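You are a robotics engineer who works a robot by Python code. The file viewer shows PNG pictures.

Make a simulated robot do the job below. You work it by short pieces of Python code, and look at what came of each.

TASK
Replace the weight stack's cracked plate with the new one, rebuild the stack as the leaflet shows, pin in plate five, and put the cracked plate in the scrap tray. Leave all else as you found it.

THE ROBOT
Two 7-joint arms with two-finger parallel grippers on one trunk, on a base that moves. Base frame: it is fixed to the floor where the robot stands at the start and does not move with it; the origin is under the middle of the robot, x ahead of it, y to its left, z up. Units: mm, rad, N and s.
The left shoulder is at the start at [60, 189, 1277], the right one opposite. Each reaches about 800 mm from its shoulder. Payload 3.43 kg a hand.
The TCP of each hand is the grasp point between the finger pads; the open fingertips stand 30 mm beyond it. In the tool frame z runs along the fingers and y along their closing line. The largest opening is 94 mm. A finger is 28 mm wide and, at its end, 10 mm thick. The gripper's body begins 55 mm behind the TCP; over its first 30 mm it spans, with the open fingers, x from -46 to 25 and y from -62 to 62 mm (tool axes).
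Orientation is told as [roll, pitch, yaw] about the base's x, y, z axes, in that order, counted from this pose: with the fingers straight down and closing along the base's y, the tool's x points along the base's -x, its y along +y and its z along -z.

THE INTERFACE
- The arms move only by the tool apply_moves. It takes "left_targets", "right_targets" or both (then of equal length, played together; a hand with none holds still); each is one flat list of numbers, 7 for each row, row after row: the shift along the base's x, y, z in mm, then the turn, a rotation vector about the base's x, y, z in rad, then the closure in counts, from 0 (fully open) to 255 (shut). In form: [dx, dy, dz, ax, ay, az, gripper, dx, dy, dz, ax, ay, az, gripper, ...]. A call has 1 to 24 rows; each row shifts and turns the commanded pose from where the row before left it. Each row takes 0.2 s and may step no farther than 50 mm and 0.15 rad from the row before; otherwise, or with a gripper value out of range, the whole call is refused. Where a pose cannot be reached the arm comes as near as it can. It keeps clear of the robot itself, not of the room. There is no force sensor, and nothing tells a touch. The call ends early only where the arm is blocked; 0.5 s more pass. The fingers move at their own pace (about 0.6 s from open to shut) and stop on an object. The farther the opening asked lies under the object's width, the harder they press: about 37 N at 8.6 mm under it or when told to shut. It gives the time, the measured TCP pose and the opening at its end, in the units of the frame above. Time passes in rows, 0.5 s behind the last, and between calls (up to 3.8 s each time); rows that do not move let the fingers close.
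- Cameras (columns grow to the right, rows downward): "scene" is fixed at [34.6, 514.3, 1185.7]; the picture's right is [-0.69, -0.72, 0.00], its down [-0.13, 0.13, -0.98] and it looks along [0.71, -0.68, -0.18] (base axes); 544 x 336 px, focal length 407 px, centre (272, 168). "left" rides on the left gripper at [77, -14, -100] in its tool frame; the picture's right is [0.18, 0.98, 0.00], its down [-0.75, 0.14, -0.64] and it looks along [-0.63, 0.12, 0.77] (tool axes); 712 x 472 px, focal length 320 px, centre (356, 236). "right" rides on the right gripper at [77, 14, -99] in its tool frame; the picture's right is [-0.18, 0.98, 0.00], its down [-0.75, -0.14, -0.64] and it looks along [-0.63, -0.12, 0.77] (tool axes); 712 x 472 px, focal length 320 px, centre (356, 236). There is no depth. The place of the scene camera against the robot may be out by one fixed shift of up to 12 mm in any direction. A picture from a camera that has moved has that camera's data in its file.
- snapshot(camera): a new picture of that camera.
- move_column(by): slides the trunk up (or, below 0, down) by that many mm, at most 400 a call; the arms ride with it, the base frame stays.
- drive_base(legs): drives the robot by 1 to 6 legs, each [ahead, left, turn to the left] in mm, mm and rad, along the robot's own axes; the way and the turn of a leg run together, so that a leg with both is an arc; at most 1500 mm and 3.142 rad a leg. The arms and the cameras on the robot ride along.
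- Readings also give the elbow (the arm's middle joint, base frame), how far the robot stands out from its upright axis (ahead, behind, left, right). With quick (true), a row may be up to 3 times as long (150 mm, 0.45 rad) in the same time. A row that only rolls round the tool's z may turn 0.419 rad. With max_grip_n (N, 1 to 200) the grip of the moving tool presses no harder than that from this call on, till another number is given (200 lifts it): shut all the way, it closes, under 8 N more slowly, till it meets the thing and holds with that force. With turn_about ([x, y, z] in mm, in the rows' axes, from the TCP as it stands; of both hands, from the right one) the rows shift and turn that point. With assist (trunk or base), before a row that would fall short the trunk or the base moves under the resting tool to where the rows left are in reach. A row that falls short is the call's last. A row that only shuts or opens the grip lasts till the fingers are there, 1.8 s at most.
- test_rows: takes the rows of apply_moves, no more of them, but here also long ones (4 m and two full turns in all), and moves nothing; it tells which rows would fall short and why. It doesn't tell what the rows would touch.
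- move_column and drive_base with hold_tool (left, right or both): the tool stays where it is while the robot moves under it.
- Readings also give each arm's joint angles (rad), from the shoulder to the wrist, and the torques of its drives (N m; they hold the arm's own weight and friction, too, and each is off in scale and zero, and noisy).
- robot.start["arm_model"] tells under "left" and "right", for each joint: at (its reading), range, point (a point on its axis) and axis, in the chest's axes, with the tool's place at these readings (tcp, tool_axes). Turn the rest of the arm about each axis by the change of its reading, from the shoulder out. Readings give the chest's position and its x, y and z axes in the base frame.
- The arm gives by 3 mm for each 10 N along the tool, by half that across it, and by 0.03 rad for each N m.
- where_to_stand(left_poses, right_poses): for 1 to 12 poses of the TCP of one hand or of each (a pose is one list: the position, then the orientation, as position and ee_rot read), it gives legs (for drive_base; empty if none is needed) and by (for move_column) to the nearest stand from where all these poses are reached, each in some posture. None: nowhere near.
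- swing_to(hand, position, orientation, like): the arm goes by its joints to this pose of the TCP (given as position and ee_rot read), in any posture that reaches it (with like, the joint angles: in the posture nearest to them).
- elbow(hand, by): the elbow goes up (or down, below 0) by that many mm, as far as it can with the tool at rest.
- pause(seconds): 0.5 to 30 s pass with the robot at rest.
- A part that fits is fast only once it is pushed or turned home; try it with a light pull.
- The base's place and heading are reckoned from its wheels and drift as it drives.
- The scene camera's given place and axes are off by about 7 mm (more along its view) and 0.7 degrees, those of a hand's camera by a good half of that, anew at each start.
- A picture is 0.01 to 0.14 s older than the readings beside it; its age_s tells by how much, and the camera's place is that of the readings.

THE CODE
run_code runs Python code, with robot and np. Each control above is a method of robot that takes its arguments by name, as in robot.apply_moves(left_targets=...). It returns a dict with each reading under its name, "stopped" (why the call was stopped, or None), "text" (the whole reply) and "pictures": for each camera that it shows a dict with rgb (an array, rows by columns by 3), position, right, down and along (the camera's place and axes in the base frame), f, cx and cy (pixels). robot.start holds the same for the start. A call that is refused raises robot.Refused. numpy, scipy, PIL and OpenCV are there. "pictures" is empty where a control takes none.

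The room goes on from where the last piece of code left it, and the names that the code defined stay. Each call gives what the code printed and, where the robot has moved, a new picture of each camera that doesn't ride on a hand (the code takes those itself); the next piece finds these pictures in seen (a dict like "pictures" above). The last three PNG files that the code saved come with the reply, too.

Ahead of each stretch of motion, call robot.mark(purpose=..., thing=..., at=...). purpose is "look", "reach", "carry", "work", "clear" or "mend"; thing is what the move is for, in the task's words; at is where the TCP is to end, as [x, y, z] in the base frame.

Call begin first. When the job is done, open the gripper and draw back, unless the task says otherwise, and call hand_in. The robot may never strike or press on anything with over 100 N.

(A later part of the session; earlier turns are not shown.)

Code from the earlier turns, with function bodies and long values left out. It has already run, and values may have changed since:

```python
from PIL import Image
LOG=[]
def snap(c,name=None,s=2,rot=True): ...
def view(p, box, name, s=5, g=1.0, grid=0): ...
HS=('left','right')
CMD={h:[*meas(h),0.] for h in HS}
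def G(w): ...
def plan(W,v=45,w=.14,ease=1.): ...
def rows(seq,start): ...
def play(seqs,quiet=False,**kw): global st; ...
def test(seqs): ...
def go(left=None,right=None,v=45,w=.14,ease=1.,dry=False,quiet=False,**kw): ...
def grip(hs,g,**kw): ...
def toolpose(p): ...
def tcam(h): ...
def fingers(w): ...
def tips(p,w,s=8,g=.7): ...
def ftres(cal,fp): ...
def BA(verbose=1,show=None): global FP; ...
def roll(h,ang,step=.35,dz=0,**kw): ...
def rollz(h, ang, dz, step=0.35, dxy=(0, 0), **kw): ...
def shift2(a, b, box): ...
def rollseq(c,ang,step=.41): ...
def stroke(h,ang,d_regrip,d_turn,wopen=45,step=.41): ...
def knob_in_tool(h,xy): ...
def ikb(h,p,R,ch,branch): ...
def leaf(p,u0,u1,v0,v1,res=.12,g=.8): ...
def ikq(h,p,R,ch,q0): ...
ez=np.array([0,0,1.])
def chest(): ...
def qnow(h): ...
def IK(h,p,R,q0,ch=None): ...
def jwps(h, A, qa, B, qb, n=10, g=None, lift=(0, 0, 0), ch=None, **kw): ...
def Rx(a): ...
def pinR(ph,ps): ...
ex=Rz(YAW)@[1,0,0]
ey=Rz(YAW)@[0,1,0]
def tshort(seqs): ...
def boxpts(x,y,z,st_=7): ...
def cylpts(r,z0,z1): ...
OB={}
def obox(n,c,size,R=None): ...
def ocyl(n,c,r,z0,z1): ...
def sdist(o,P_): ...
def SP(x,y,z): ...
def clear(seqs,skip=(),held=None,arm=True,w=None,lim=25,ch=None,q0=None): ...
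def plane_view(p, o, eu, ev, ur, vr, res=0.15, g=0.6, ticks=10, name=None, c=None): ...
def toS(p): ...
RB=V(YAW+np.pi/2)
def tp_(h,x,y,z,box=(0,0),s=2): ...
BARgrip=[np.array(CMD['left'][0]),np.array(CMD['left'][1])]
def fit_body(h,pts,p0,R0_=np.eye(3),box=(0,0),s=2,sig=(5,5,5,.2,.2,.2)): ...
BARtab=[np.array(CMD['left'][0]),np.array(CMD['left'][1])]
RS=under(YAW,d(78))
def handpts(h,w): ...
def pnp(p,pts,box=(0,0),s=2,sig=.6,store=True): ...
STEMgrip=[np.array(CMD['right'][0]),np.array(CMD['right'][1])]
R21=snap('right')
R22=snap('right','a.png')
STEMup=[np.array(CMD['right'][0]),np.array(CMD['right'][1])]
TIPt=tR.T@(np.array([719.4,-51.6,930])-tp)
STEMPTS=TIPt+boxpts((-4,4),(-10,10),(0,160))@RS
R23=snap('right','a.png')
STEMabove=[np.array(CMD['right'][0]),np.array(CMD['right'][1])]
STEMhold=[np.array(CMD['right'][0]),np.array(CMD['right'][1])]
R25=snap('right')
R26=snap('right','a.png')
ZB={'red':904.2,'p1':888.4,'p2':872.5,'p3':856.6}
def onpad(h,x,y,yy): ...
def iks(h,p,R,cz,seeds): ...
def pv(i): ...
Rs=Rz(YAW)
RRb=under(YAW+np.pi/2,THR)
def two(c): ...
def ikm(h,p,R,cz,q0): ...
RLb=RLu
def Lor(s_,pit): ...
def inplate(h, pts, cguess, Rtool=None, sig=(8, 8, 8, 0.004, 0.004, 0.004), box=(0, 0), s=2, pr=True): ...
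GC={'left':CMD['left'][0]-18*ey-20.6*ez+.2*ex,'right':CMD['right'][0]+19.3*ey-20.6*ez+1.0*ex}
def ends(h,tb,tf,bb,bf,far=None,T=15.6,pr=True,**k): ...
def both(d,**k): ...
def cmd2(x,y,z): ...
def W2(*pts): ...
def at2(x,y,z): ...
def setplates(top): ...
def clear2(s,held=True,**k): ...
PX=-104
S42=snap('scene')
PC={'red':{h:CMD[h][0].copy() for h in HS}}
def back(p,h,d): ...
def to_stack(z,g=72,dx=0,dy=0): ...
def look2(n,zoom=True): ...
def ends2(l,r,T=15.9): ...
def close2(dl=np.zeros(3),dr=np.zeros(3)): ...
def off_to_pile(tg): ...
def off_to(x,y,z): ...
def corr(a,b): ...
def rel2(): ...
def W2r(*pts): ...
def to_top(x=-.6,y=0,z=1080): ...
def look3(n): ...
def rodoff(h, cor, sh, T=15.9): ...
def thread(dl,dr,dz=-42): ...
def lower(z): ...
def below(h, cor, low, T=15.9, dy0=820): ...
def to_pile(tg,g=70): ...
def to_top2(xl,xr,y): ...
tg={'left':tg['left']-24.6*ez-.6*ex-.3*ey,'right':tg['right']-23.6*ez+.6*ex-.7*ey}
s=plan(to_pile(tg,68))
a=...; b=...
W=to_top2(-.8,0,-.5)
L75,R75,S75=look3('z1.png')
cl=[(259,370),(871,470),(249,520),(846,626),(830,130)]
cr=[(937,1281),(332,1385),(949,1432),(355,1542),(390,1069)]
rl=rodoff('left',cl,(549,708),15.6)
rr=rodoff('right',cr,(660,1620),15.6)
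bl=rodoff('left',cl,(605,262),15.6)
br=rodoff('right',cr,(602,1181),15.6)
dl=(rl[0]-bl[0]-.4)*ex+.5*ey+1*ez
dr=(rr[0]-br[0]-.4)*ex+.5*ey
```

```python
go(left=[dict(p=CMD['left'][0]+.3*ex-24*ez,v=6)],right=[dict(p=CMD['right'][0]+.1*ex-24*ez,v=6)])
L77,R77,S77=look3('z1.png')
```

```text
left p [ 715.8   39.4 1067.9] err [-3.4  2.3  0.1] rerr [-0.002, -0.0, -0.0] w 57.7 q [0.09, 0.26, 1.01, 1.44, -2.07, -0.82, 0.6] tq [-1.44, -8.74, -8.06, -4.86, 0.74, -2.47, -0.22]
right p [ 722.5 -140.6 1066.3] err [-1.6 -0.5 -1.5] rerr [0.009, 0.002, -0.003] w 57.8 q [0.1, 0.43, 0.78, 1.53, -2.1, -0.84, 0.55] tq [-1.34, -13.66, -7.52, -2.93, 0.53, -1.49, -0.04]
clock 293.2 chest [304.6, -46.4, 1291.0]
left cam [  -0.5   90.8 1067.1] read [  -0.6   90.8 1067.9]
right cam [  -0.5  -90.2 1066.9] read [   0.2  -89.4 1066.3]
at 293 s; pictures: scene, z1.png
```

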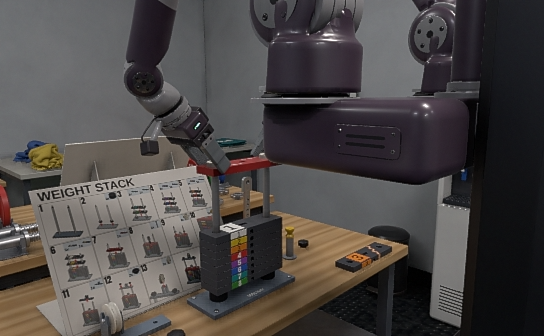

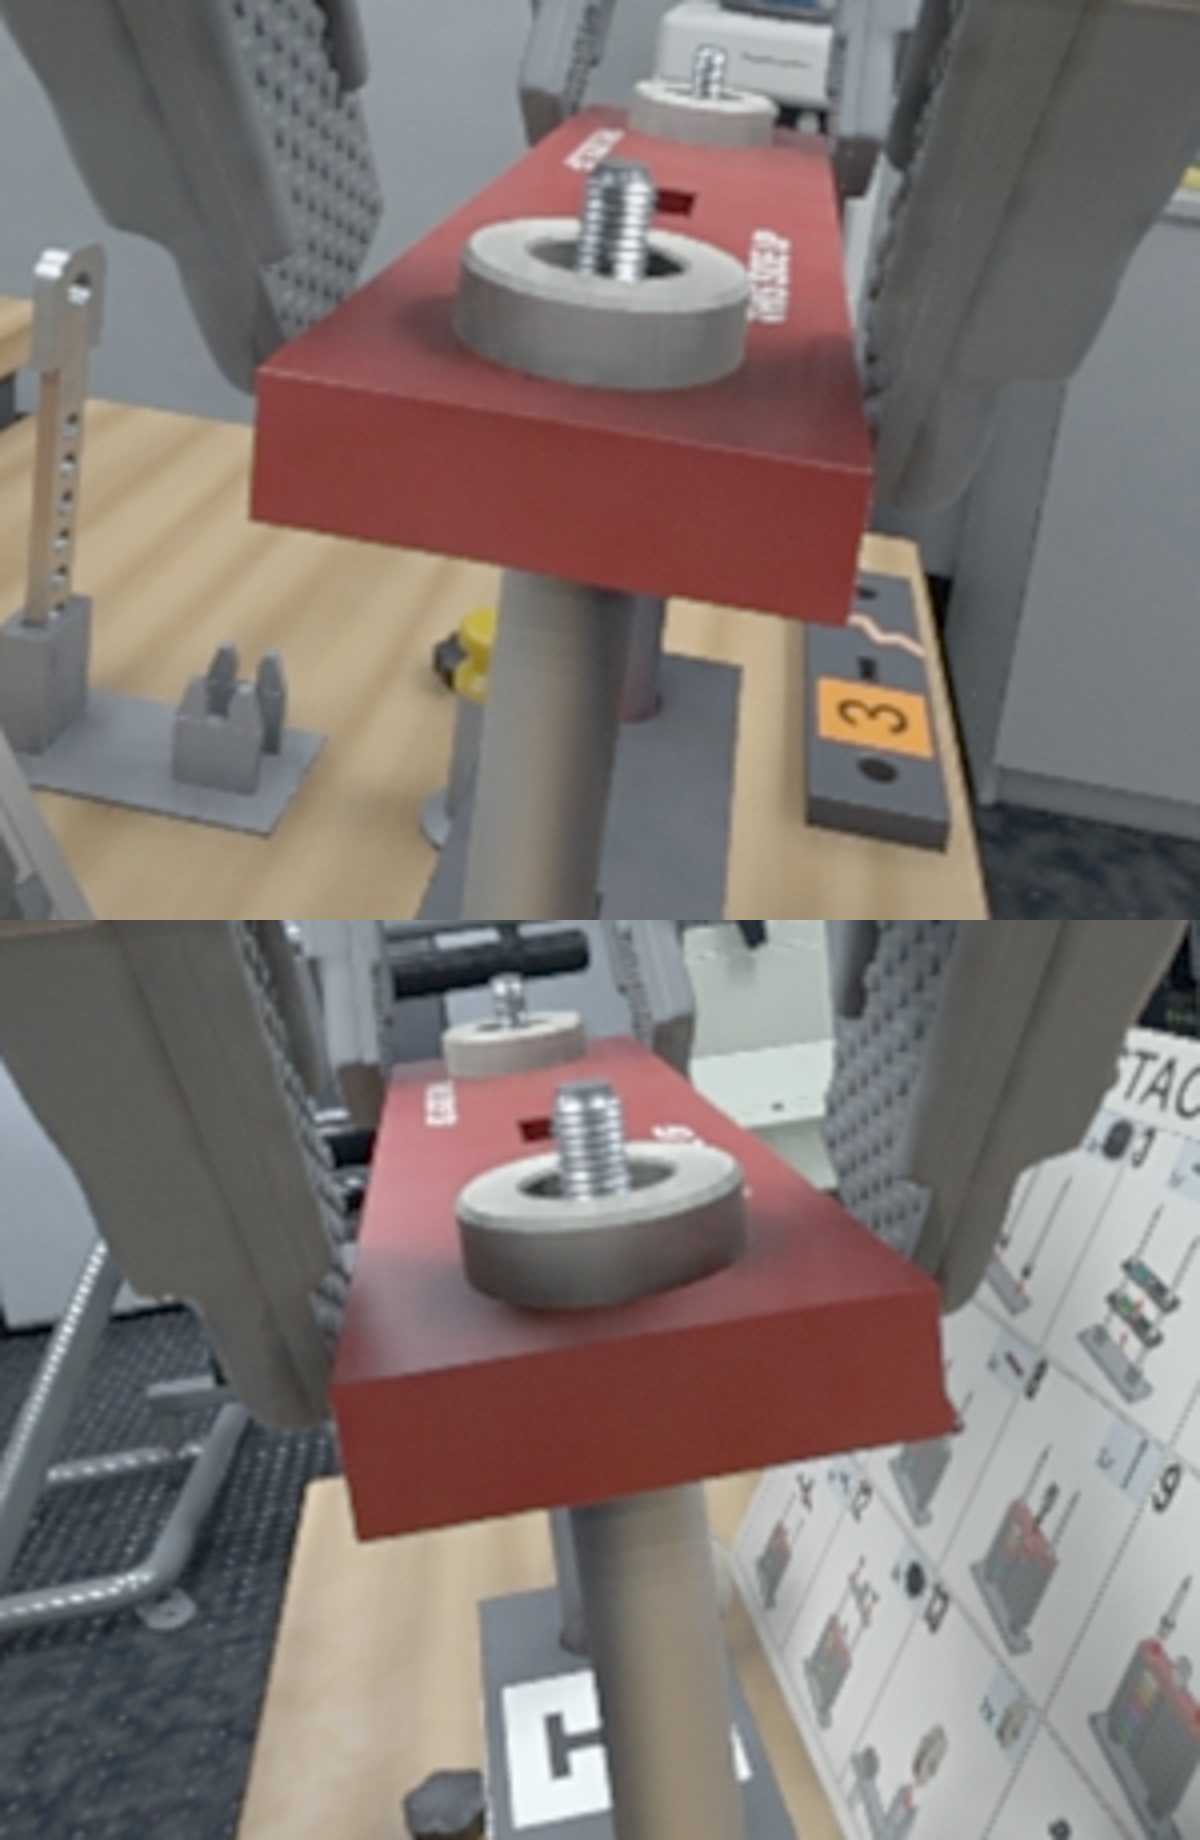

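```python
dz=ZB['red']+6-(np.mean([(CMD[h][0]-GC[h])[2] for h in HS])+ZB['red'])
go(**{h:[dict(p=CMD[h][0]+(dz+10)*ez-.3*ex,v=22),dict(p=CMD[h][0]+dz*ez-.3*ex,v=10)] for h in HS})
L78,R78=look2('z1.png')
```

```text
left p [715.2  39.5 945.1] err [-3.7  2.4 -0.9] rerr [-0.006, -0.002, -0.004] w 57.7 q [0.09, 0.62, 1.09, 1.17, -1.91, -0.76, 0.37] tq [-0.86, -9.26, -7.12, -3.64, 0.34, -2.13, 0.01]
right p [ 721.9 -141.2  946.2] err [-1.9 -1.1  0.2] rerr [0.008, -0.0, 0.002] w 57.8 q [0.1, 0.76, 0.86, 1.29, -1.96, -0.76, 0.34] tq [-2.24, -14.27, -6.21, -1.95, 0.15, -1.9, -0.22]
clock 295.3 chest [304.9, -47.3, 1283.3]
left cam [ -0.5  89.5 945.7] read [ -1.2  90.9 945.1]
right cam [ -1.8 -89.8 945.3] read [ -0.5 -89.9 946.2]
at 295 s; pictures: scene, z1.png
```

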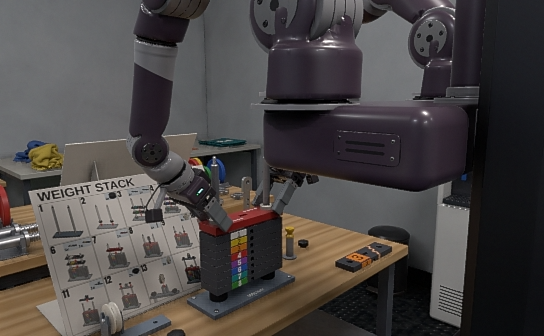

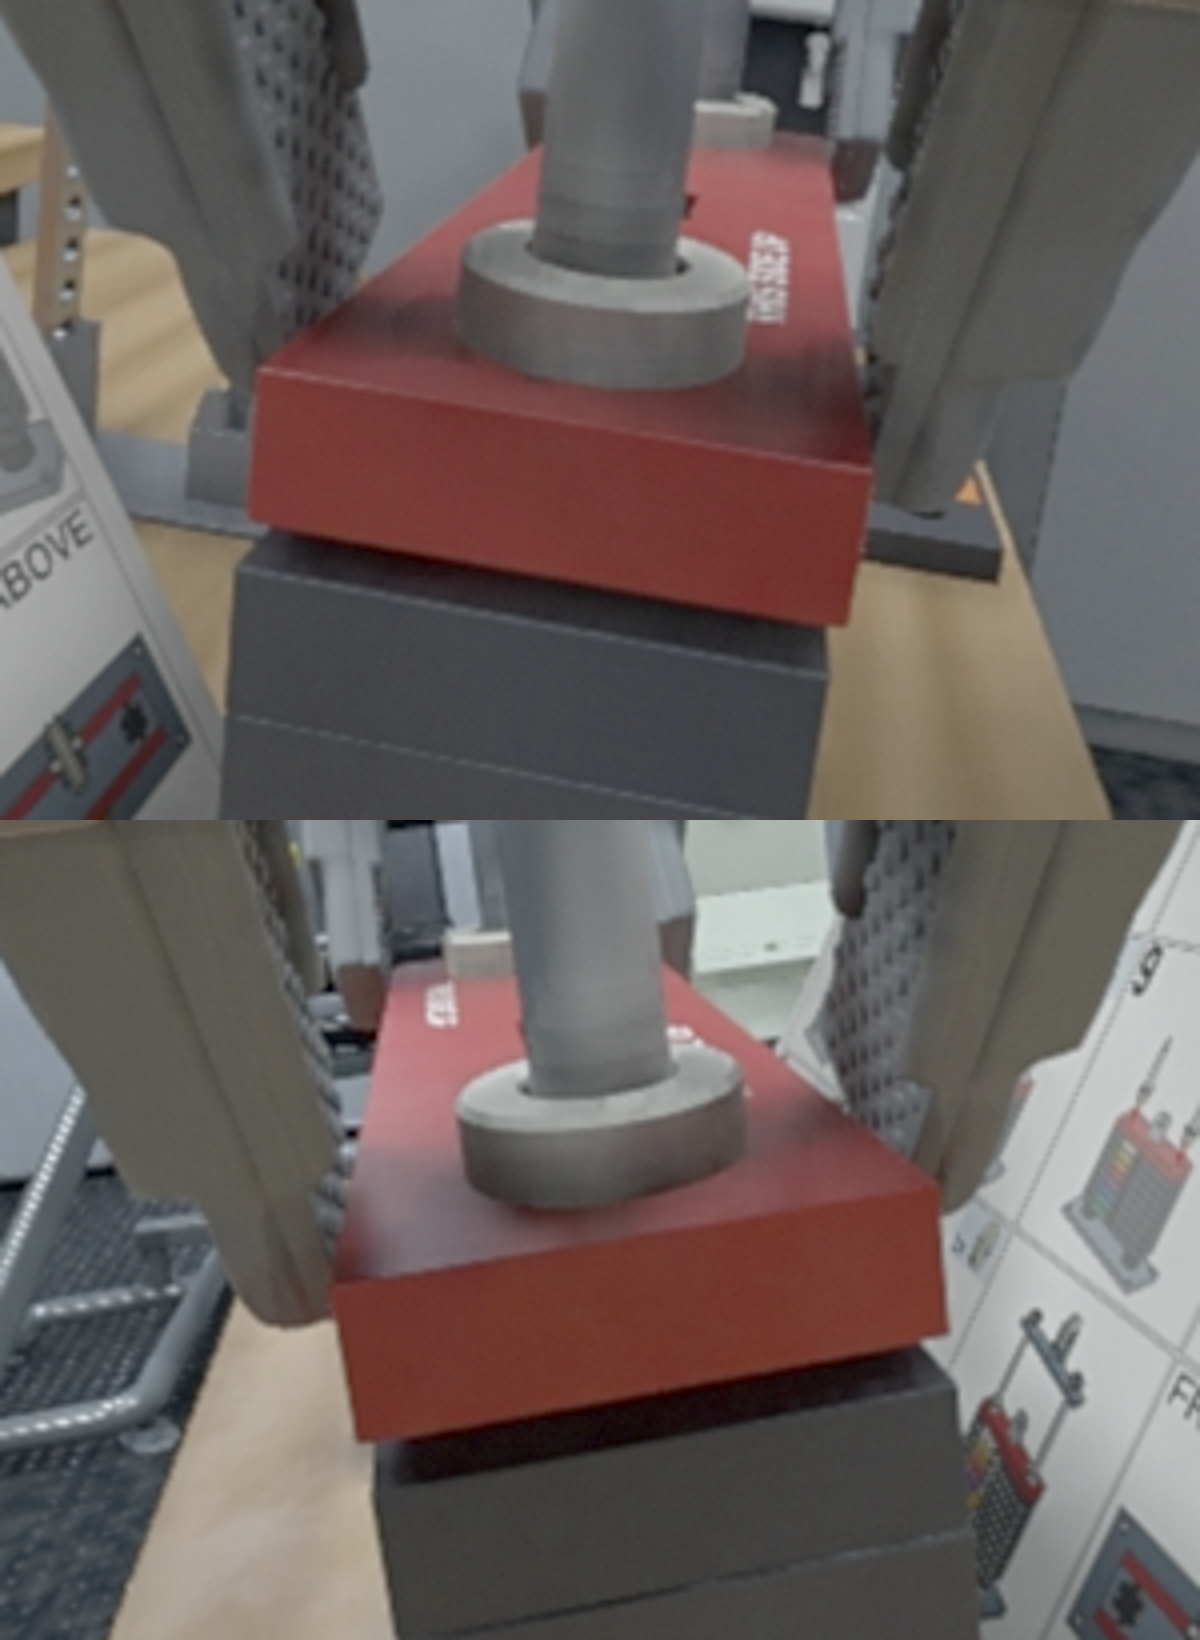

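```python
a,wa=below('left',[(259,370),(871,470),(249,520),(846,627),(830,136)],[(238,566),(828,677)],T=15.6)
b,wb=below('right',[(937,1181),(332,1285),(949,1333),(356,1443),(392,967)],[(955,1381),(375,1492)],T=15.6)
dy=-.1
go(left=[dict(p=CMD['left'][0]+(a[0]-.1)*ex+dy*ey+(a[2]-1.1)*ez,v=5)],right=[dict(p=CMD['right'][0]+(b[0]-.1)*ex+dy*ey+(b[2]-1.0)*ez,v=5)])
L79,R79=look2('z1.png')
print(STEMhold,STEMabove,STEMup,STEMgrip)
print(BARtab,BARgrip)
```

```text
left lower corners [array([ 29.8, 100. ,  -5.1]), array([-28.2, 100. ,  -5.2])] centre 0.84 width 57.99
right lower corners [array([  29.2, -100. ,   -5.3]), array([ -28.2, -100. ,   -5.3])] centre 0.53 width 57.38
left p [715.3  39.7 941.4] err [-4.4  2.7  1.6] rerr [-0.005, -0.003, -0.004] w 57.7 q [0.09, 0.65, 1.08, 1.15, -1.91, -0.75, 0.37] tq [-1.52, -8.39, -6.69, -4.41, 0.49, -1.3, 0.01]
right p [ 720.2 -140.4  940.7] err [-4.  -0.3  0.9] rerr [0.006, -0.001, -0.003] w 57.8 q [0.1, 0.78, 0.85, 1.28, -1.95, -0.76, 0.33] tq [-1.48, -12.52, -5.38, -1.29, -0.41, -1.3, -0.19]
clock 296.1 chest [303.8, -47.4, 1284.6]
left cam [ -0.3  90.3 941.5] read [ -1.1  91.1 941.4]
right cam [ -2.3 -89.1 940.4] read [ -2.1 -89.1 940.7]
[array([ 962.4, -268.3,  940.5]), array([[-1. , -0. ,  0.2],
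       [-0. ,  1. ,  0. ],
       [-0.2,  0. , -1. ]])] [array([ 962.8, -268.9, 1003.5]), array([[-1. , -0. ,  0.2],
       [-0. ,  1. ,  0. ],
       [-0.2,  0. , -1. ]])] [array([ 716.4,  -51.9, 1127.5]), array([[-1. , -0. ,  0.2],
       [-0. ,  1. ,  0. ],
       [-0.2,  0. , -1. ]])] [array([716.4, -51.9, 959.5]), array([[-1. , -0. ,  0.2],
       [-0. ,  1. ,  0. ],
       [-0.2,  0. , -1. ]])]
[array([731. , 200. , 769.5]), array([[ 0. , -1. , -0. ],
       [-1. , -0. ,  0.1],
       [-0.1,  0. , -1. ]])] [array([ 722.8,  -92.5, 1081. ]), array([[ 0., -1.,  0.],
       [-1., -0., -0.],
       [ 0.,  0., -1.]])]
at 296 s; pictures: scene, z1.png
```

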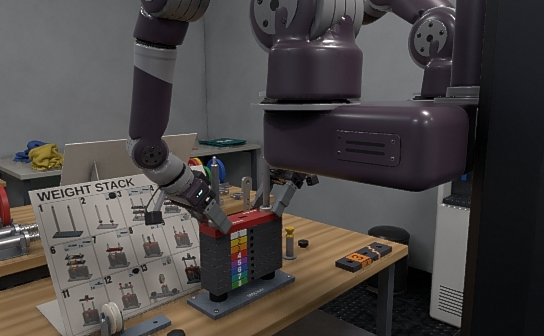

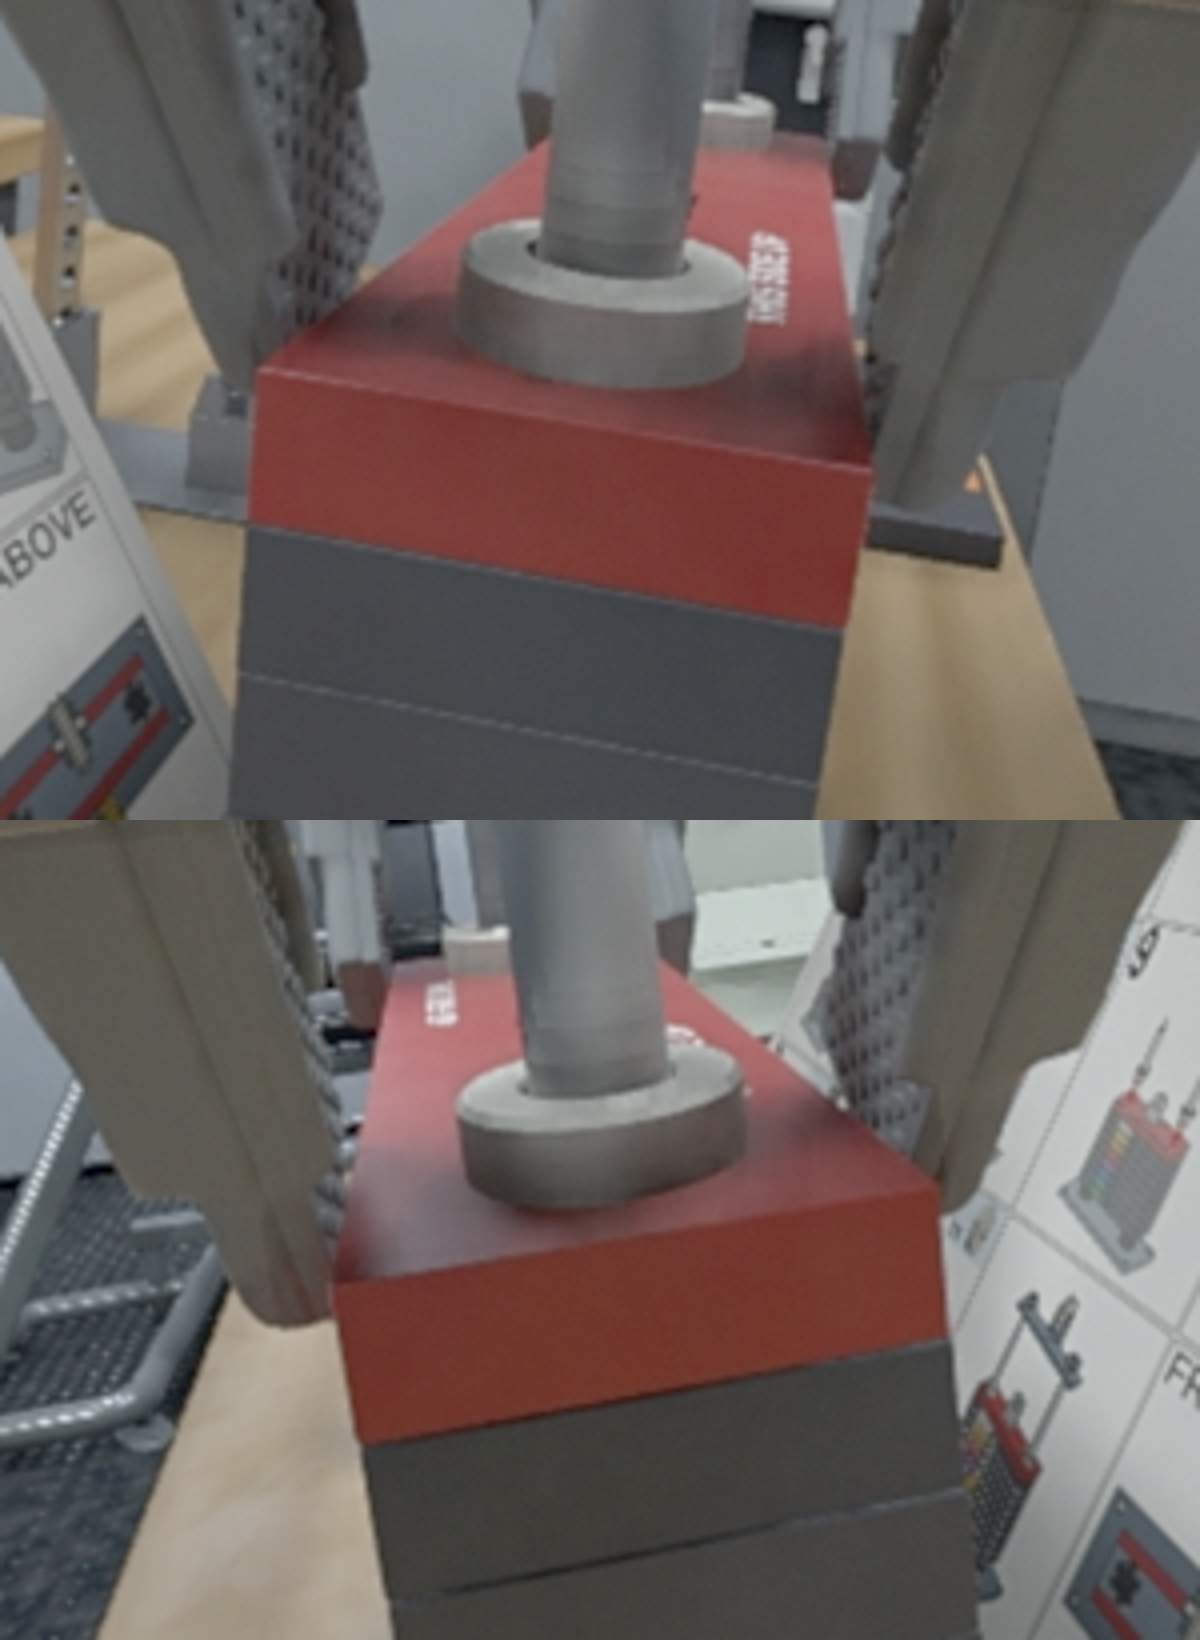

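```python
print(TIPt,STEMPTS.min(0),STEMPTS.max(0))
for n in ('R20','R21','R22','R23','R24','R25','R26'): print(n,globals()[n]['id'],globals()[n]['tcp'],globals()[n]['w'],np.round(globals()[n]['q'],2).tolist())
for n in ('L15','L16','L17','L20','L21','L22'): print(n,globals()[n]['id'],globals()[n]['tcp'],globals()[n]['w'],np.round(globals()[n]['q'],2).tolist())
Image.fromarray(np.hstack([np.array(view(p,(260,140,480,472),None,3,.7)) for p in (R21,R22)])).save('z1.png')
Image.fromarray(np.hstack([np.array(view(p,(260,140,480,472),None,3,.7)) for p in (R25,R26)])).save('z2.png')
# leaflet, rectified, from the first left-hand picture
up=np.array([945-790,0,1006-741.]);up=Rs@up/np.linalg.norm(up)
plane_view(LOG[5],SP(75,155,741),-ey,up,(-230,230),(0,320),res=.33,g=.8,ticks=0,name='z3.png')
```

```text
[ 36.    0.4 195.6] [-1.5 -9.7 38.2] [ 40.3  10.5 196.5]
R20 66 [715.  -49.9 959.5] 56.1 [-0.54, 0.58, 0.74, 1.54, -0.82, 0.14, 1.31]
R21 68 [714.4 -50.8 958.9] 35.7 [-0.53, 0.6, 0.71, 1.55, -0.81, 0.14, 1.29]
R22 69 [ 714.7  -51.7 1127.5] 35.7 [-0.53, 0.39, 0.22, 1.94, -0.25, 0.41, 0.72]
R23 71 [ 961.  -268.2 1004.4] 35.7 [0.06, 1.28, 0.01, 0.9, 0.03, 0.74, -0.12]
R24 73 [ 961.4 -270.1  981.8] 35.7 [0.06, 1.34, 0.01, 0.86, 0.03, 0.72, -0.12]
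R25 75 [ 960.3 -268.4  941.1] 35.7 [0.06, 1.46, 0.0, 0.77, 0.03, 0.7, -0.12]
R26 76 [ 960.2 -268.   941.1] 58.1 [0.06, 1.46, 0.0, 0.77, 0.03, 0.7, -0.12]
L15 54 [ 719.   -91.2 1080.2] 53.7 [-0.57, 0.57, 0.34, 1.57, -0.0, 0.66, 2.18]
L16 55 [ 720.5  -91.6 1083. ] 35.9 [-0.57, 0.57, 0.34, 1.57, -0.0, 0.65, 2.18]
L17 56 [ 718.3  -91.4 1105.1] 35.9 [-0.57, 0.52, 0.32, 1.59, 0.01, 0.7, 2.17]
L20 62 [729.7 201.3 771.6] 35.9 [0.13, 1.29, 0.57, 1.14, -0.48, 0.15, 1.95]
L21 63 [729.8 201.4 771.6] 35.9 [0.13, 1.29, 0.57, 1.13, -0.48, 0.15, 1.96]
L22 64 [729.1 200.9 770.6] 51.5 [0.13, 1.32, 0.53, 1.15, -0.43, 0.15, 1.9]
at 296 s; pictures: z1.png, z2.png, z3.png
```

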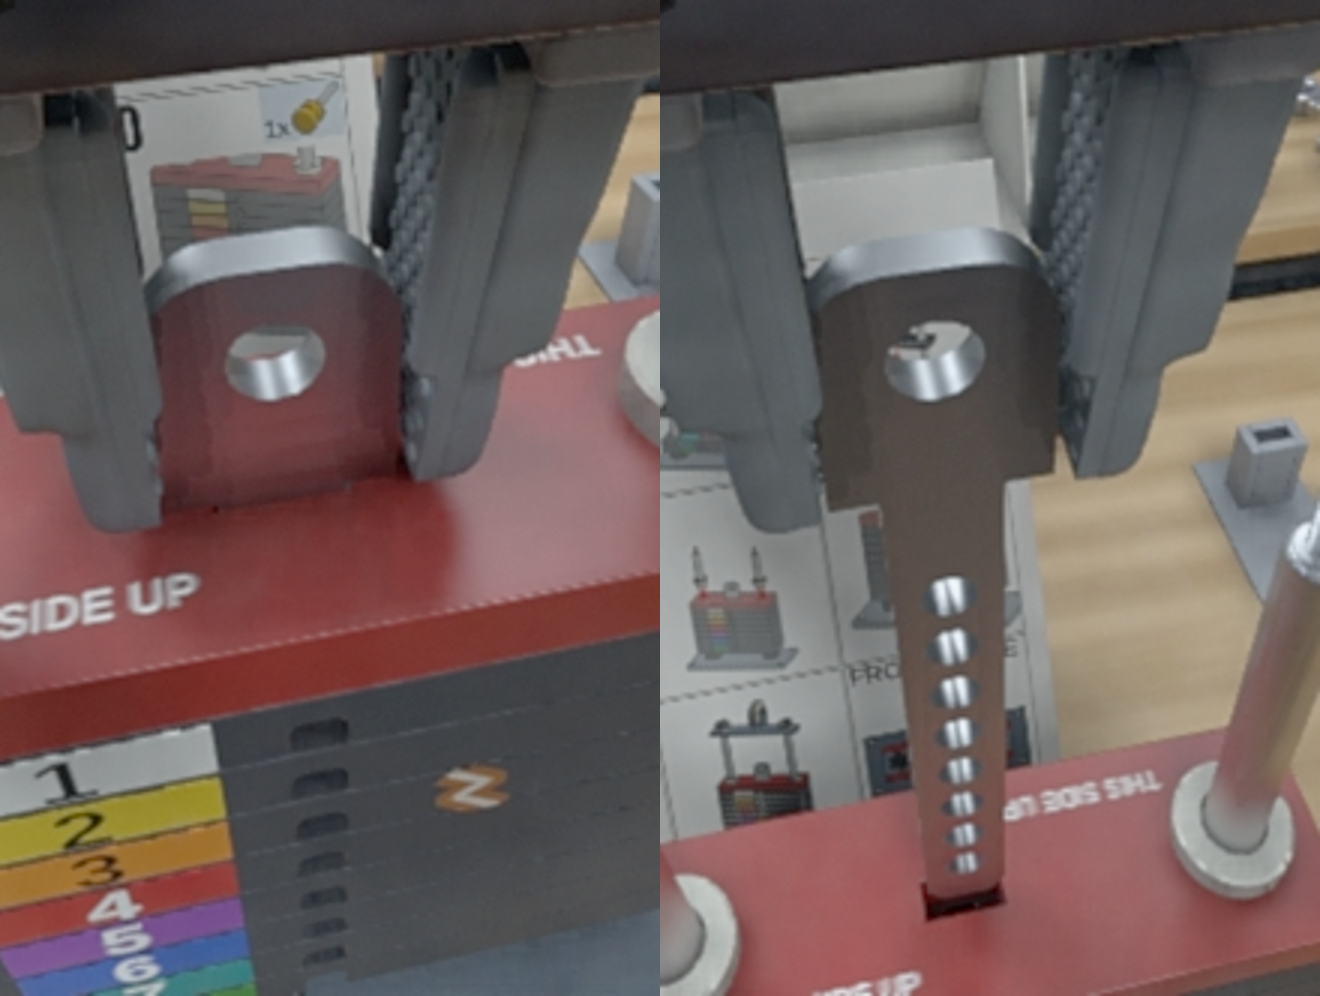

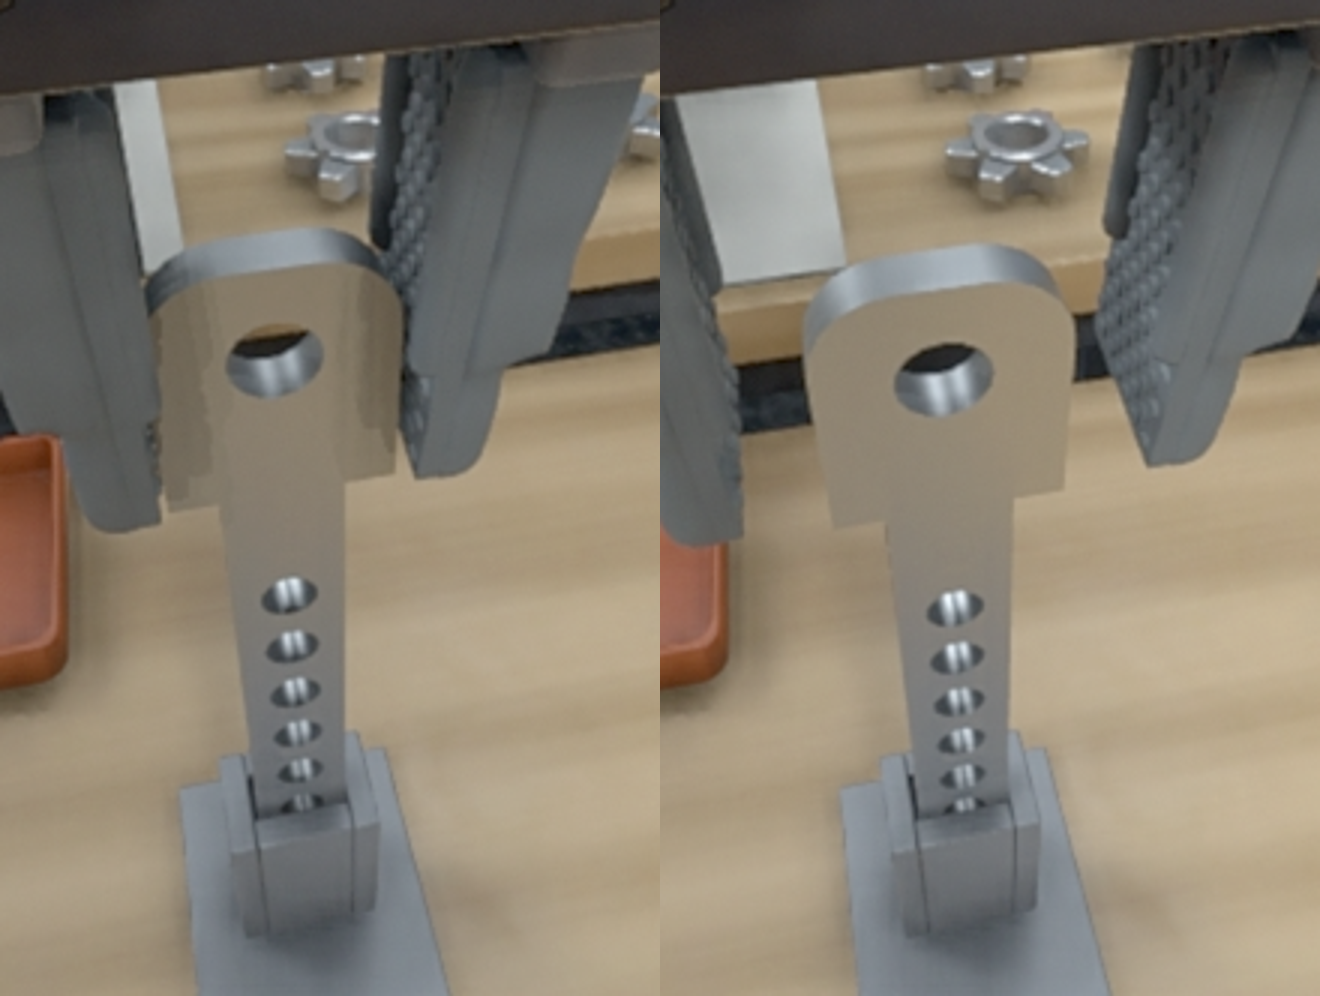

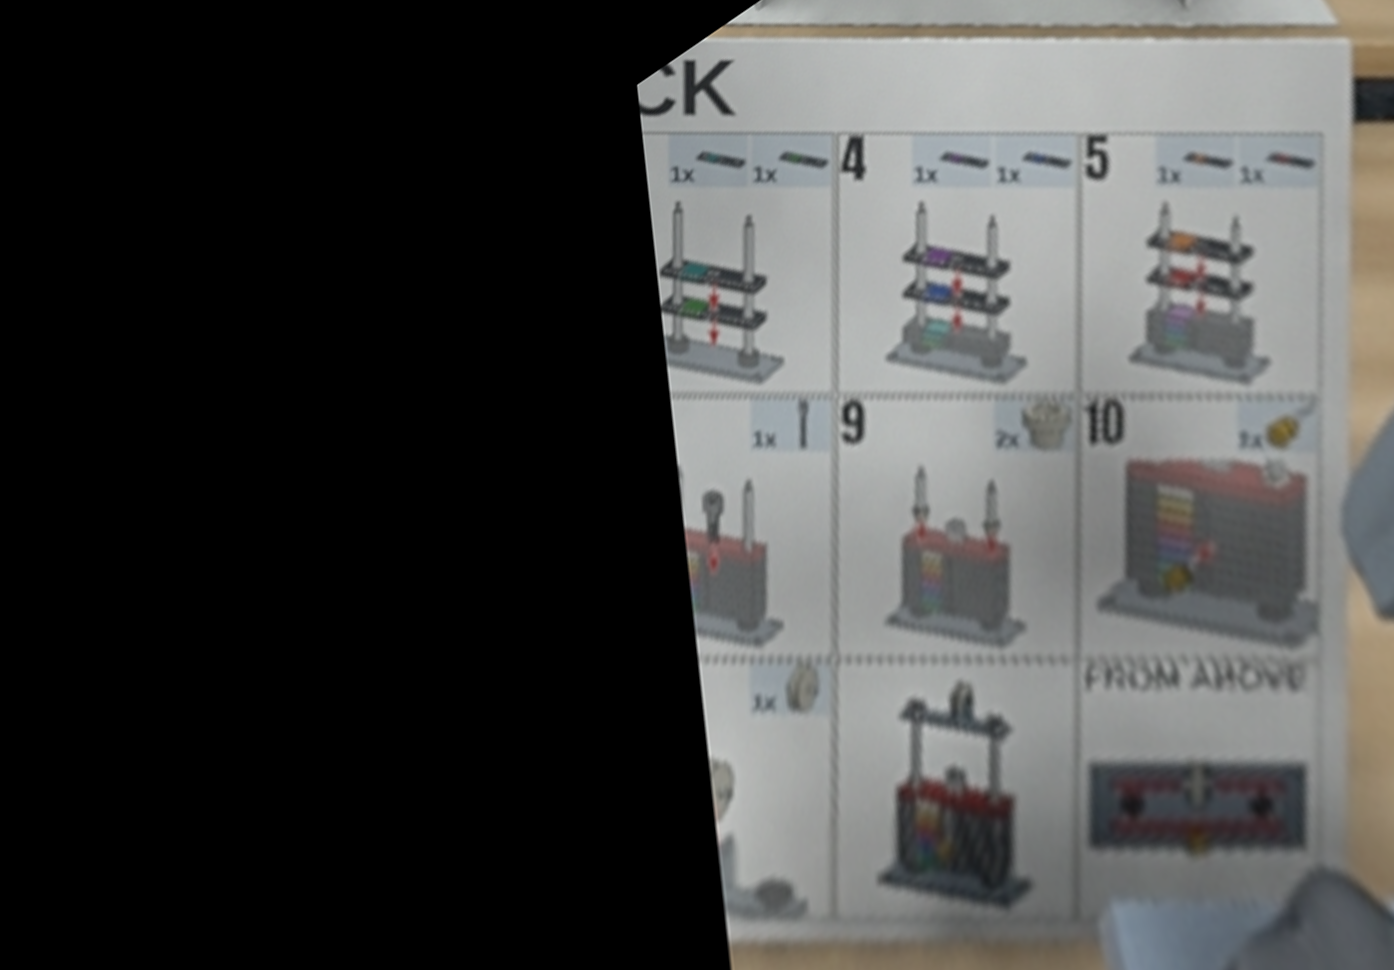

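```python
robot.mark(purpose='clear',thing='red top plate',at=back(two(SP(0,0,ZB['red']))['left'],'left',56).tolist())
grip(HS,G(72),quiet=True)
setplates(919.8);OB.pop('pile')
ocyl('bushL',SP(0,75,0),16,919,928);ocyl('bushR',SP(0,-75,0),16,919,928)
aR=back(CMD['right'][0],'right',60)+10*ez;aL=back(CMD['left'][0],'left',60)+6*ez
pS=STEMhold[0]+np.array([-2.2,-.8,-1.3]);preS=pS+np.array([-10,0,52])
qa=IK('right',aR,RRb,qnow('right'));qb=IK('right',preS,RS,R23['q'])
wr=[dict(p=aR,r=20,v=28)]+jwps('right',(aR,RRb),qa,(preS,RS),qb,n=8,lift=(-10,-35,25),g=G(58),w=.2,r=8)+[dict(p=pS+16*ez,v=22)]
pB=BARtab[0]+BARtab[1][:,2]*25+25*ez;preB=pB+45*ez;print(pB)
qa=IK('left',aL,RLb,qnow('left'));qb=IK('left',preB,RB,[.13,1.2,.4,1.3,0,.2,1.5])
wl=[dict(p=aL,r=20,v=28)]+jwps('left',(aL,RLb),qa,(preB,RB),qb,n=8,lift=(-25,35,40),g=G(56),w=.3,r=8)+[dict(p=pB+22*ez,v=22)]
s=plan({'left':wl,'right':wr},45,.2);test(s);clear(s)
```

```text
[730.9 201.6 769.6]
15 rows: every row is in reach
left 15 rows; near: {'finger/plates': (3.8, 1), 'finger/pulley': (4.6, 15), 'body/rodL': (10.5, 1), 'finger/bar': (16.3, 15), 'finger/bushL': (16.8, 1), 'finger/table': (22.6, 15)} ik 0.0 [0.16, 1.19, 0.74, 1.0, -0.0, 0.21, 1.44]
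right 15 rows; near: {'finger/plates': (5.1, 1), 'finger/stem': (9.8, 14), 'body/rodR': (10.8, 1), 'finger/bushR': (18.1, 1)} ik 0.0 [0.06, 1.52, -0.18, 0.89, 0.03, 0.7, -0.12]
at 297 s; pictures: scene
```

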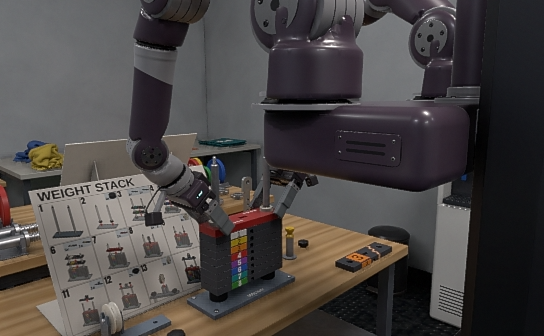

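```python
preB=pB+50*ez-8*ey
qa=IK('left',aL,RLb,qnow('left'));qb=IK('left',preB,RB,[.13,1.2,.4,1.3,0,.2,1.5])
wl=[dict(p=aL,r=20,v=28)]+jwps('left',(aL,RLb),qa,(preB,RB),qb,n=8,lift=(-25,35,40),g=G(56),w=.3,r=8)+[dict(p=pB+26*ez-5*ey,v=22)]
s=plan({'left':wl,'right':wr},45,.2);clear(s)
print({h:np.round(np.linalg.norm(np.array(rows(s[h],CMD[h])).reshape(-1,7)[:,3:6],axis=1).max(),2) for h in HS})
robot.mark(purpose='reach',thing='stem',at=pS.tolist())
play(s,quick=True)
R80=snap('right','R80.png');L80=snap('left','L80.png');print(toolpose(R80)[0],toolpose(R26)[0],toolpose(L80)[0])
```

```text
left 15 rows; near: {'finger/plates': (3.8, 1), 'finger/pulley': (9.6, 15), 'body/rodL': (10.6, 1), 'finger/bushL': (16.8, 1), 'finger/bar': (19.7, 15)} ik 0.0 [0.15, 1.19, 0.72, 1.04, -0.0, 0.19, 1.46]
right 15 rows; near: {'finger/plates': (5.1, 1), 'finger/stem': (9.8, 14), 'body/rodR': (10.8, 1), 'finger/bushR': (18.1, 1)} ik 0.0 [0.06, 1.52, -0.18, 0.89, 0.03, 0.7, -0.12]
{'left': np.float64(0.3), 'right': np.float64(0.19)}
left p [728.8 198.1 795.4] err [-2.3  1.5 -0.2] rerr [0.002, 0.003, -0.001] w 55.6 q [0.16, 1.56, -0.13, 1.66, -0.03, 0.05, 1.48] tq [-0.3, -9.54, -5.38, -1.93, 0.05, 0.01, -0.04]
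right p [ 956.1 -269.5  953.6] err [-4.1 -0.4 -1.6] rerr [0.0, -0.002, 0.004] w 57.9 q [0.06, 1.54, -0.28, 1.0, 0.03, 0.67, -0.12] tq [-0.36, -18.12, -7.8, -4.55, -0.02, -0.25, 0.0]
clock 301.8 chest [303.9, -47.3, 1281.7]
[ 956.3 -269.6  954.4] [ 959.5 -269.4  942.9] [729.1 199.  795.1]
at 302 s; pictures: scene, R80.png, L80.png
```

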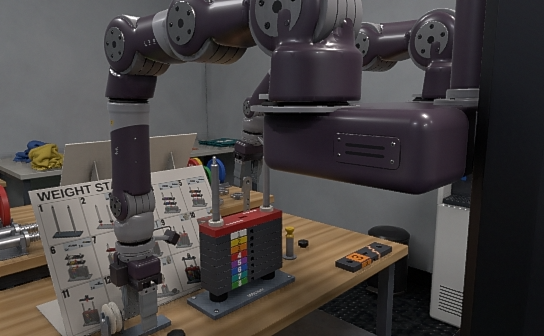

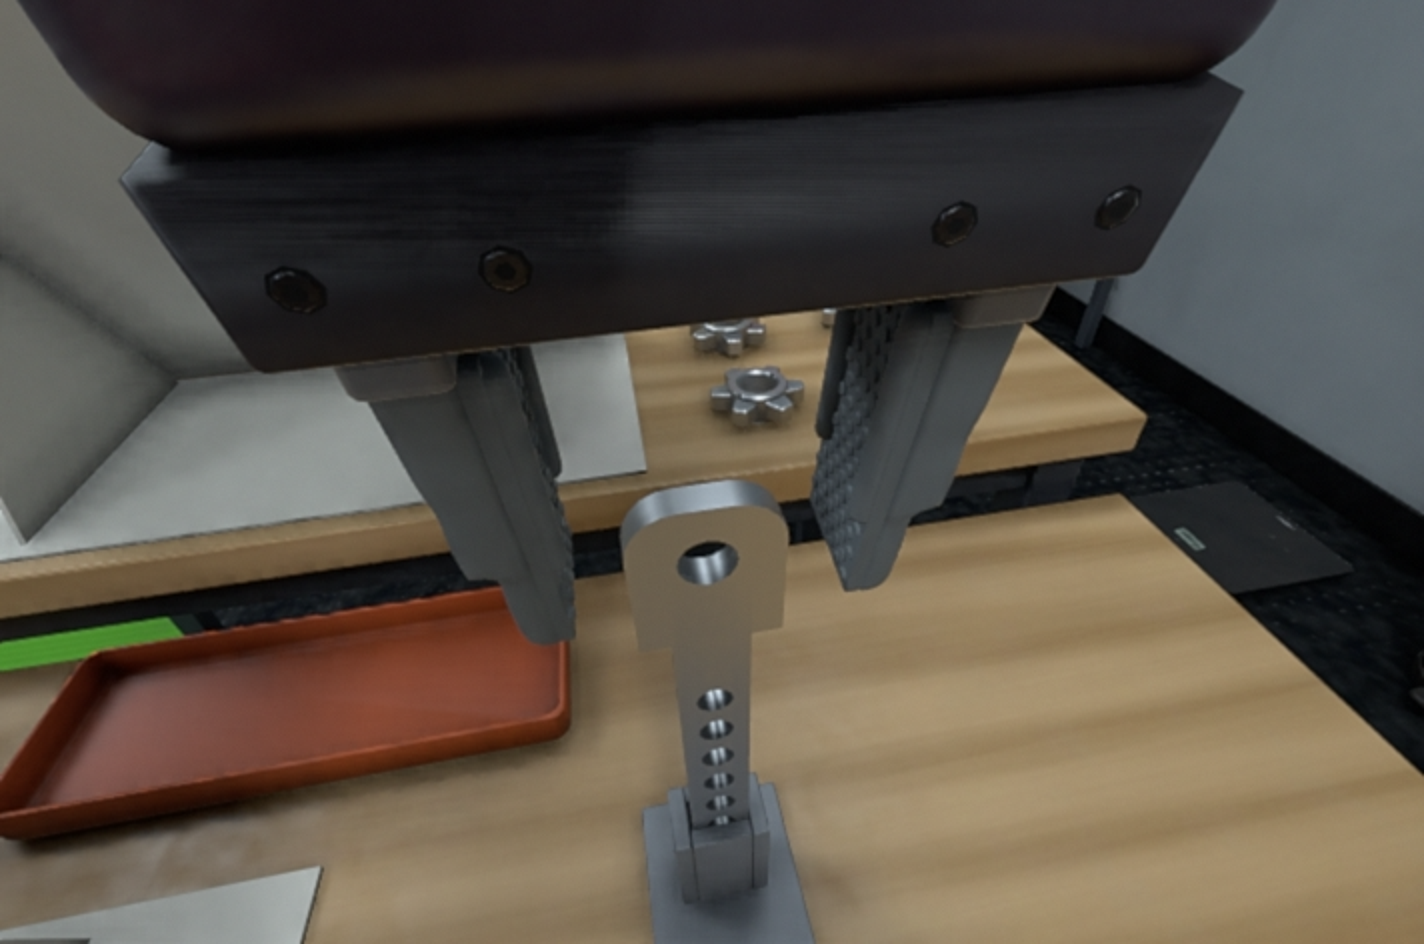

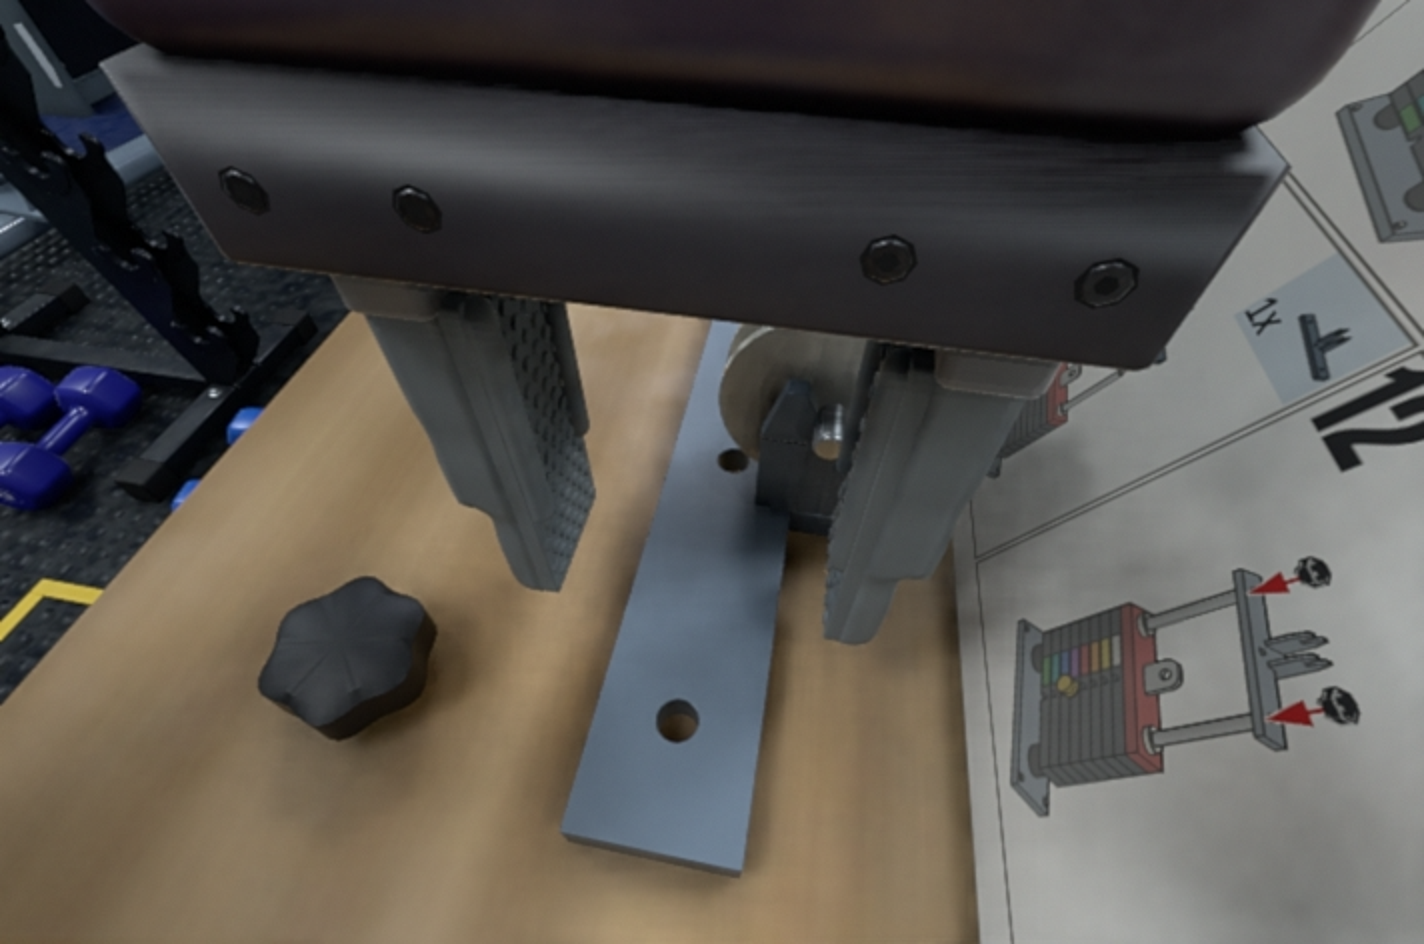

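```python
go(right=[dict(p=CMD['right'][0]+np.array([1.4,0,-13.6]),v=9)],quiet=True)
R81=snap('right')
grip('right',255)
R82=snap('right')
Image.fromarray(np.hstack([np.array(view(p,(290,190,420,460),None,4,.7)) for p in (R25,R81,R82)])).save('z1.png')
```

```text
right p [ 959.  -269.7  939.4] err [-2.6 -0.6 -2.2] rerr [0.001, -0.002, 0.004] w 35.8 q [0.06, 1.59, -0.28, 0.94, 0.04, 0.68, -0.13] tq [-0.11, -17.83, -7.57, -4.21, -0.21, -0.08, 0.0]
clock 303.8 chest [303.9, -47.2, 1281.8]
at 304 s; pictures: scene, z1.png
```

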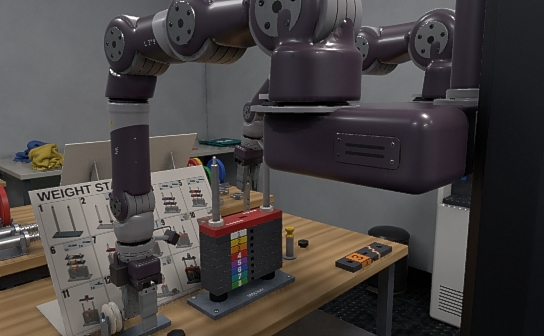

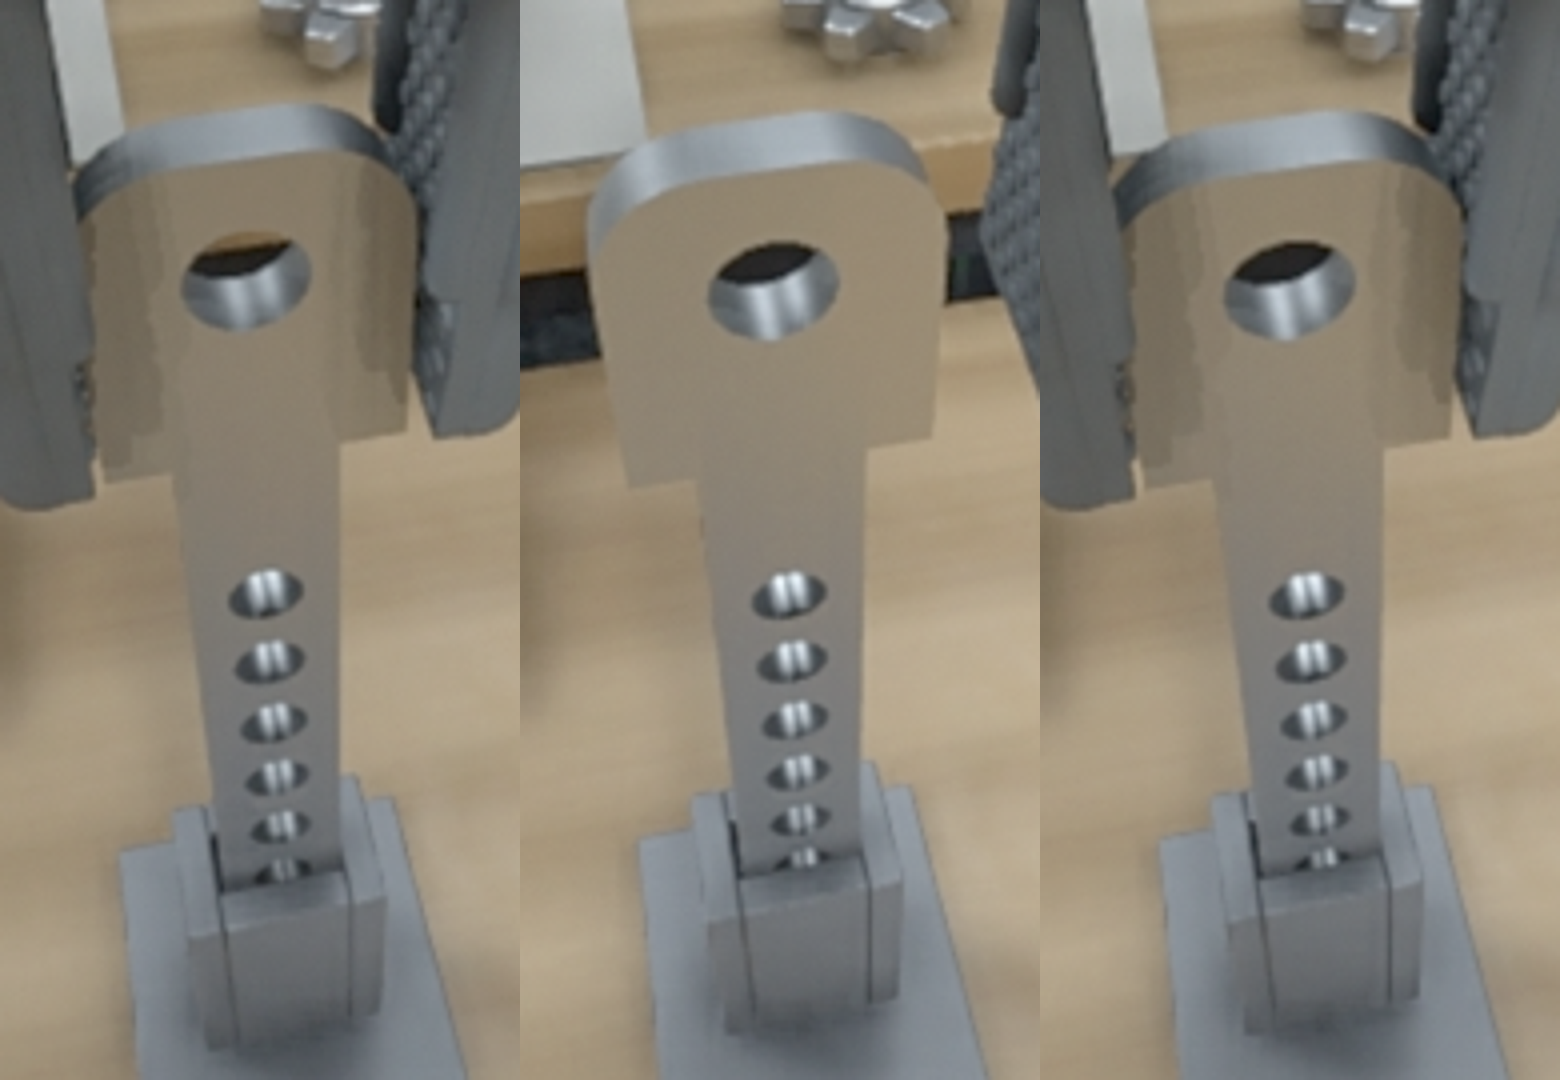

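```python
robot.mark(purpose='carry',thing='stem',at=STEMgrip[0].tolist())
go(right=[dict(p=CMD['right'][0]+14*ez,v=10),dict(p=CMD['right'][0]+70*ez,v=20)])
R83=snap('right')
Image.fromarray(np.hstack([np.array(view(p,(300,200,410,460),None,5,.7)) for p in (R22,R23,R83)])).save('z1.png')
```

```text
right p [ 958.8 -268.2 1011.2] err [-2.8  0.9 -0.4] rerr [-0.0, 0.0, 0.004] w 35.8 q [0.06, 1.4, -0.29, 1.09, 0.03, 0.72, -0.12] tq [-0.44, -18.8, -8.65, -5.45, -0.04, -0.33, 0.0]
clock 305.3 chest [304.1, -47.3, 1281.8]
at 305 s; pictures: scene, z1.png
```

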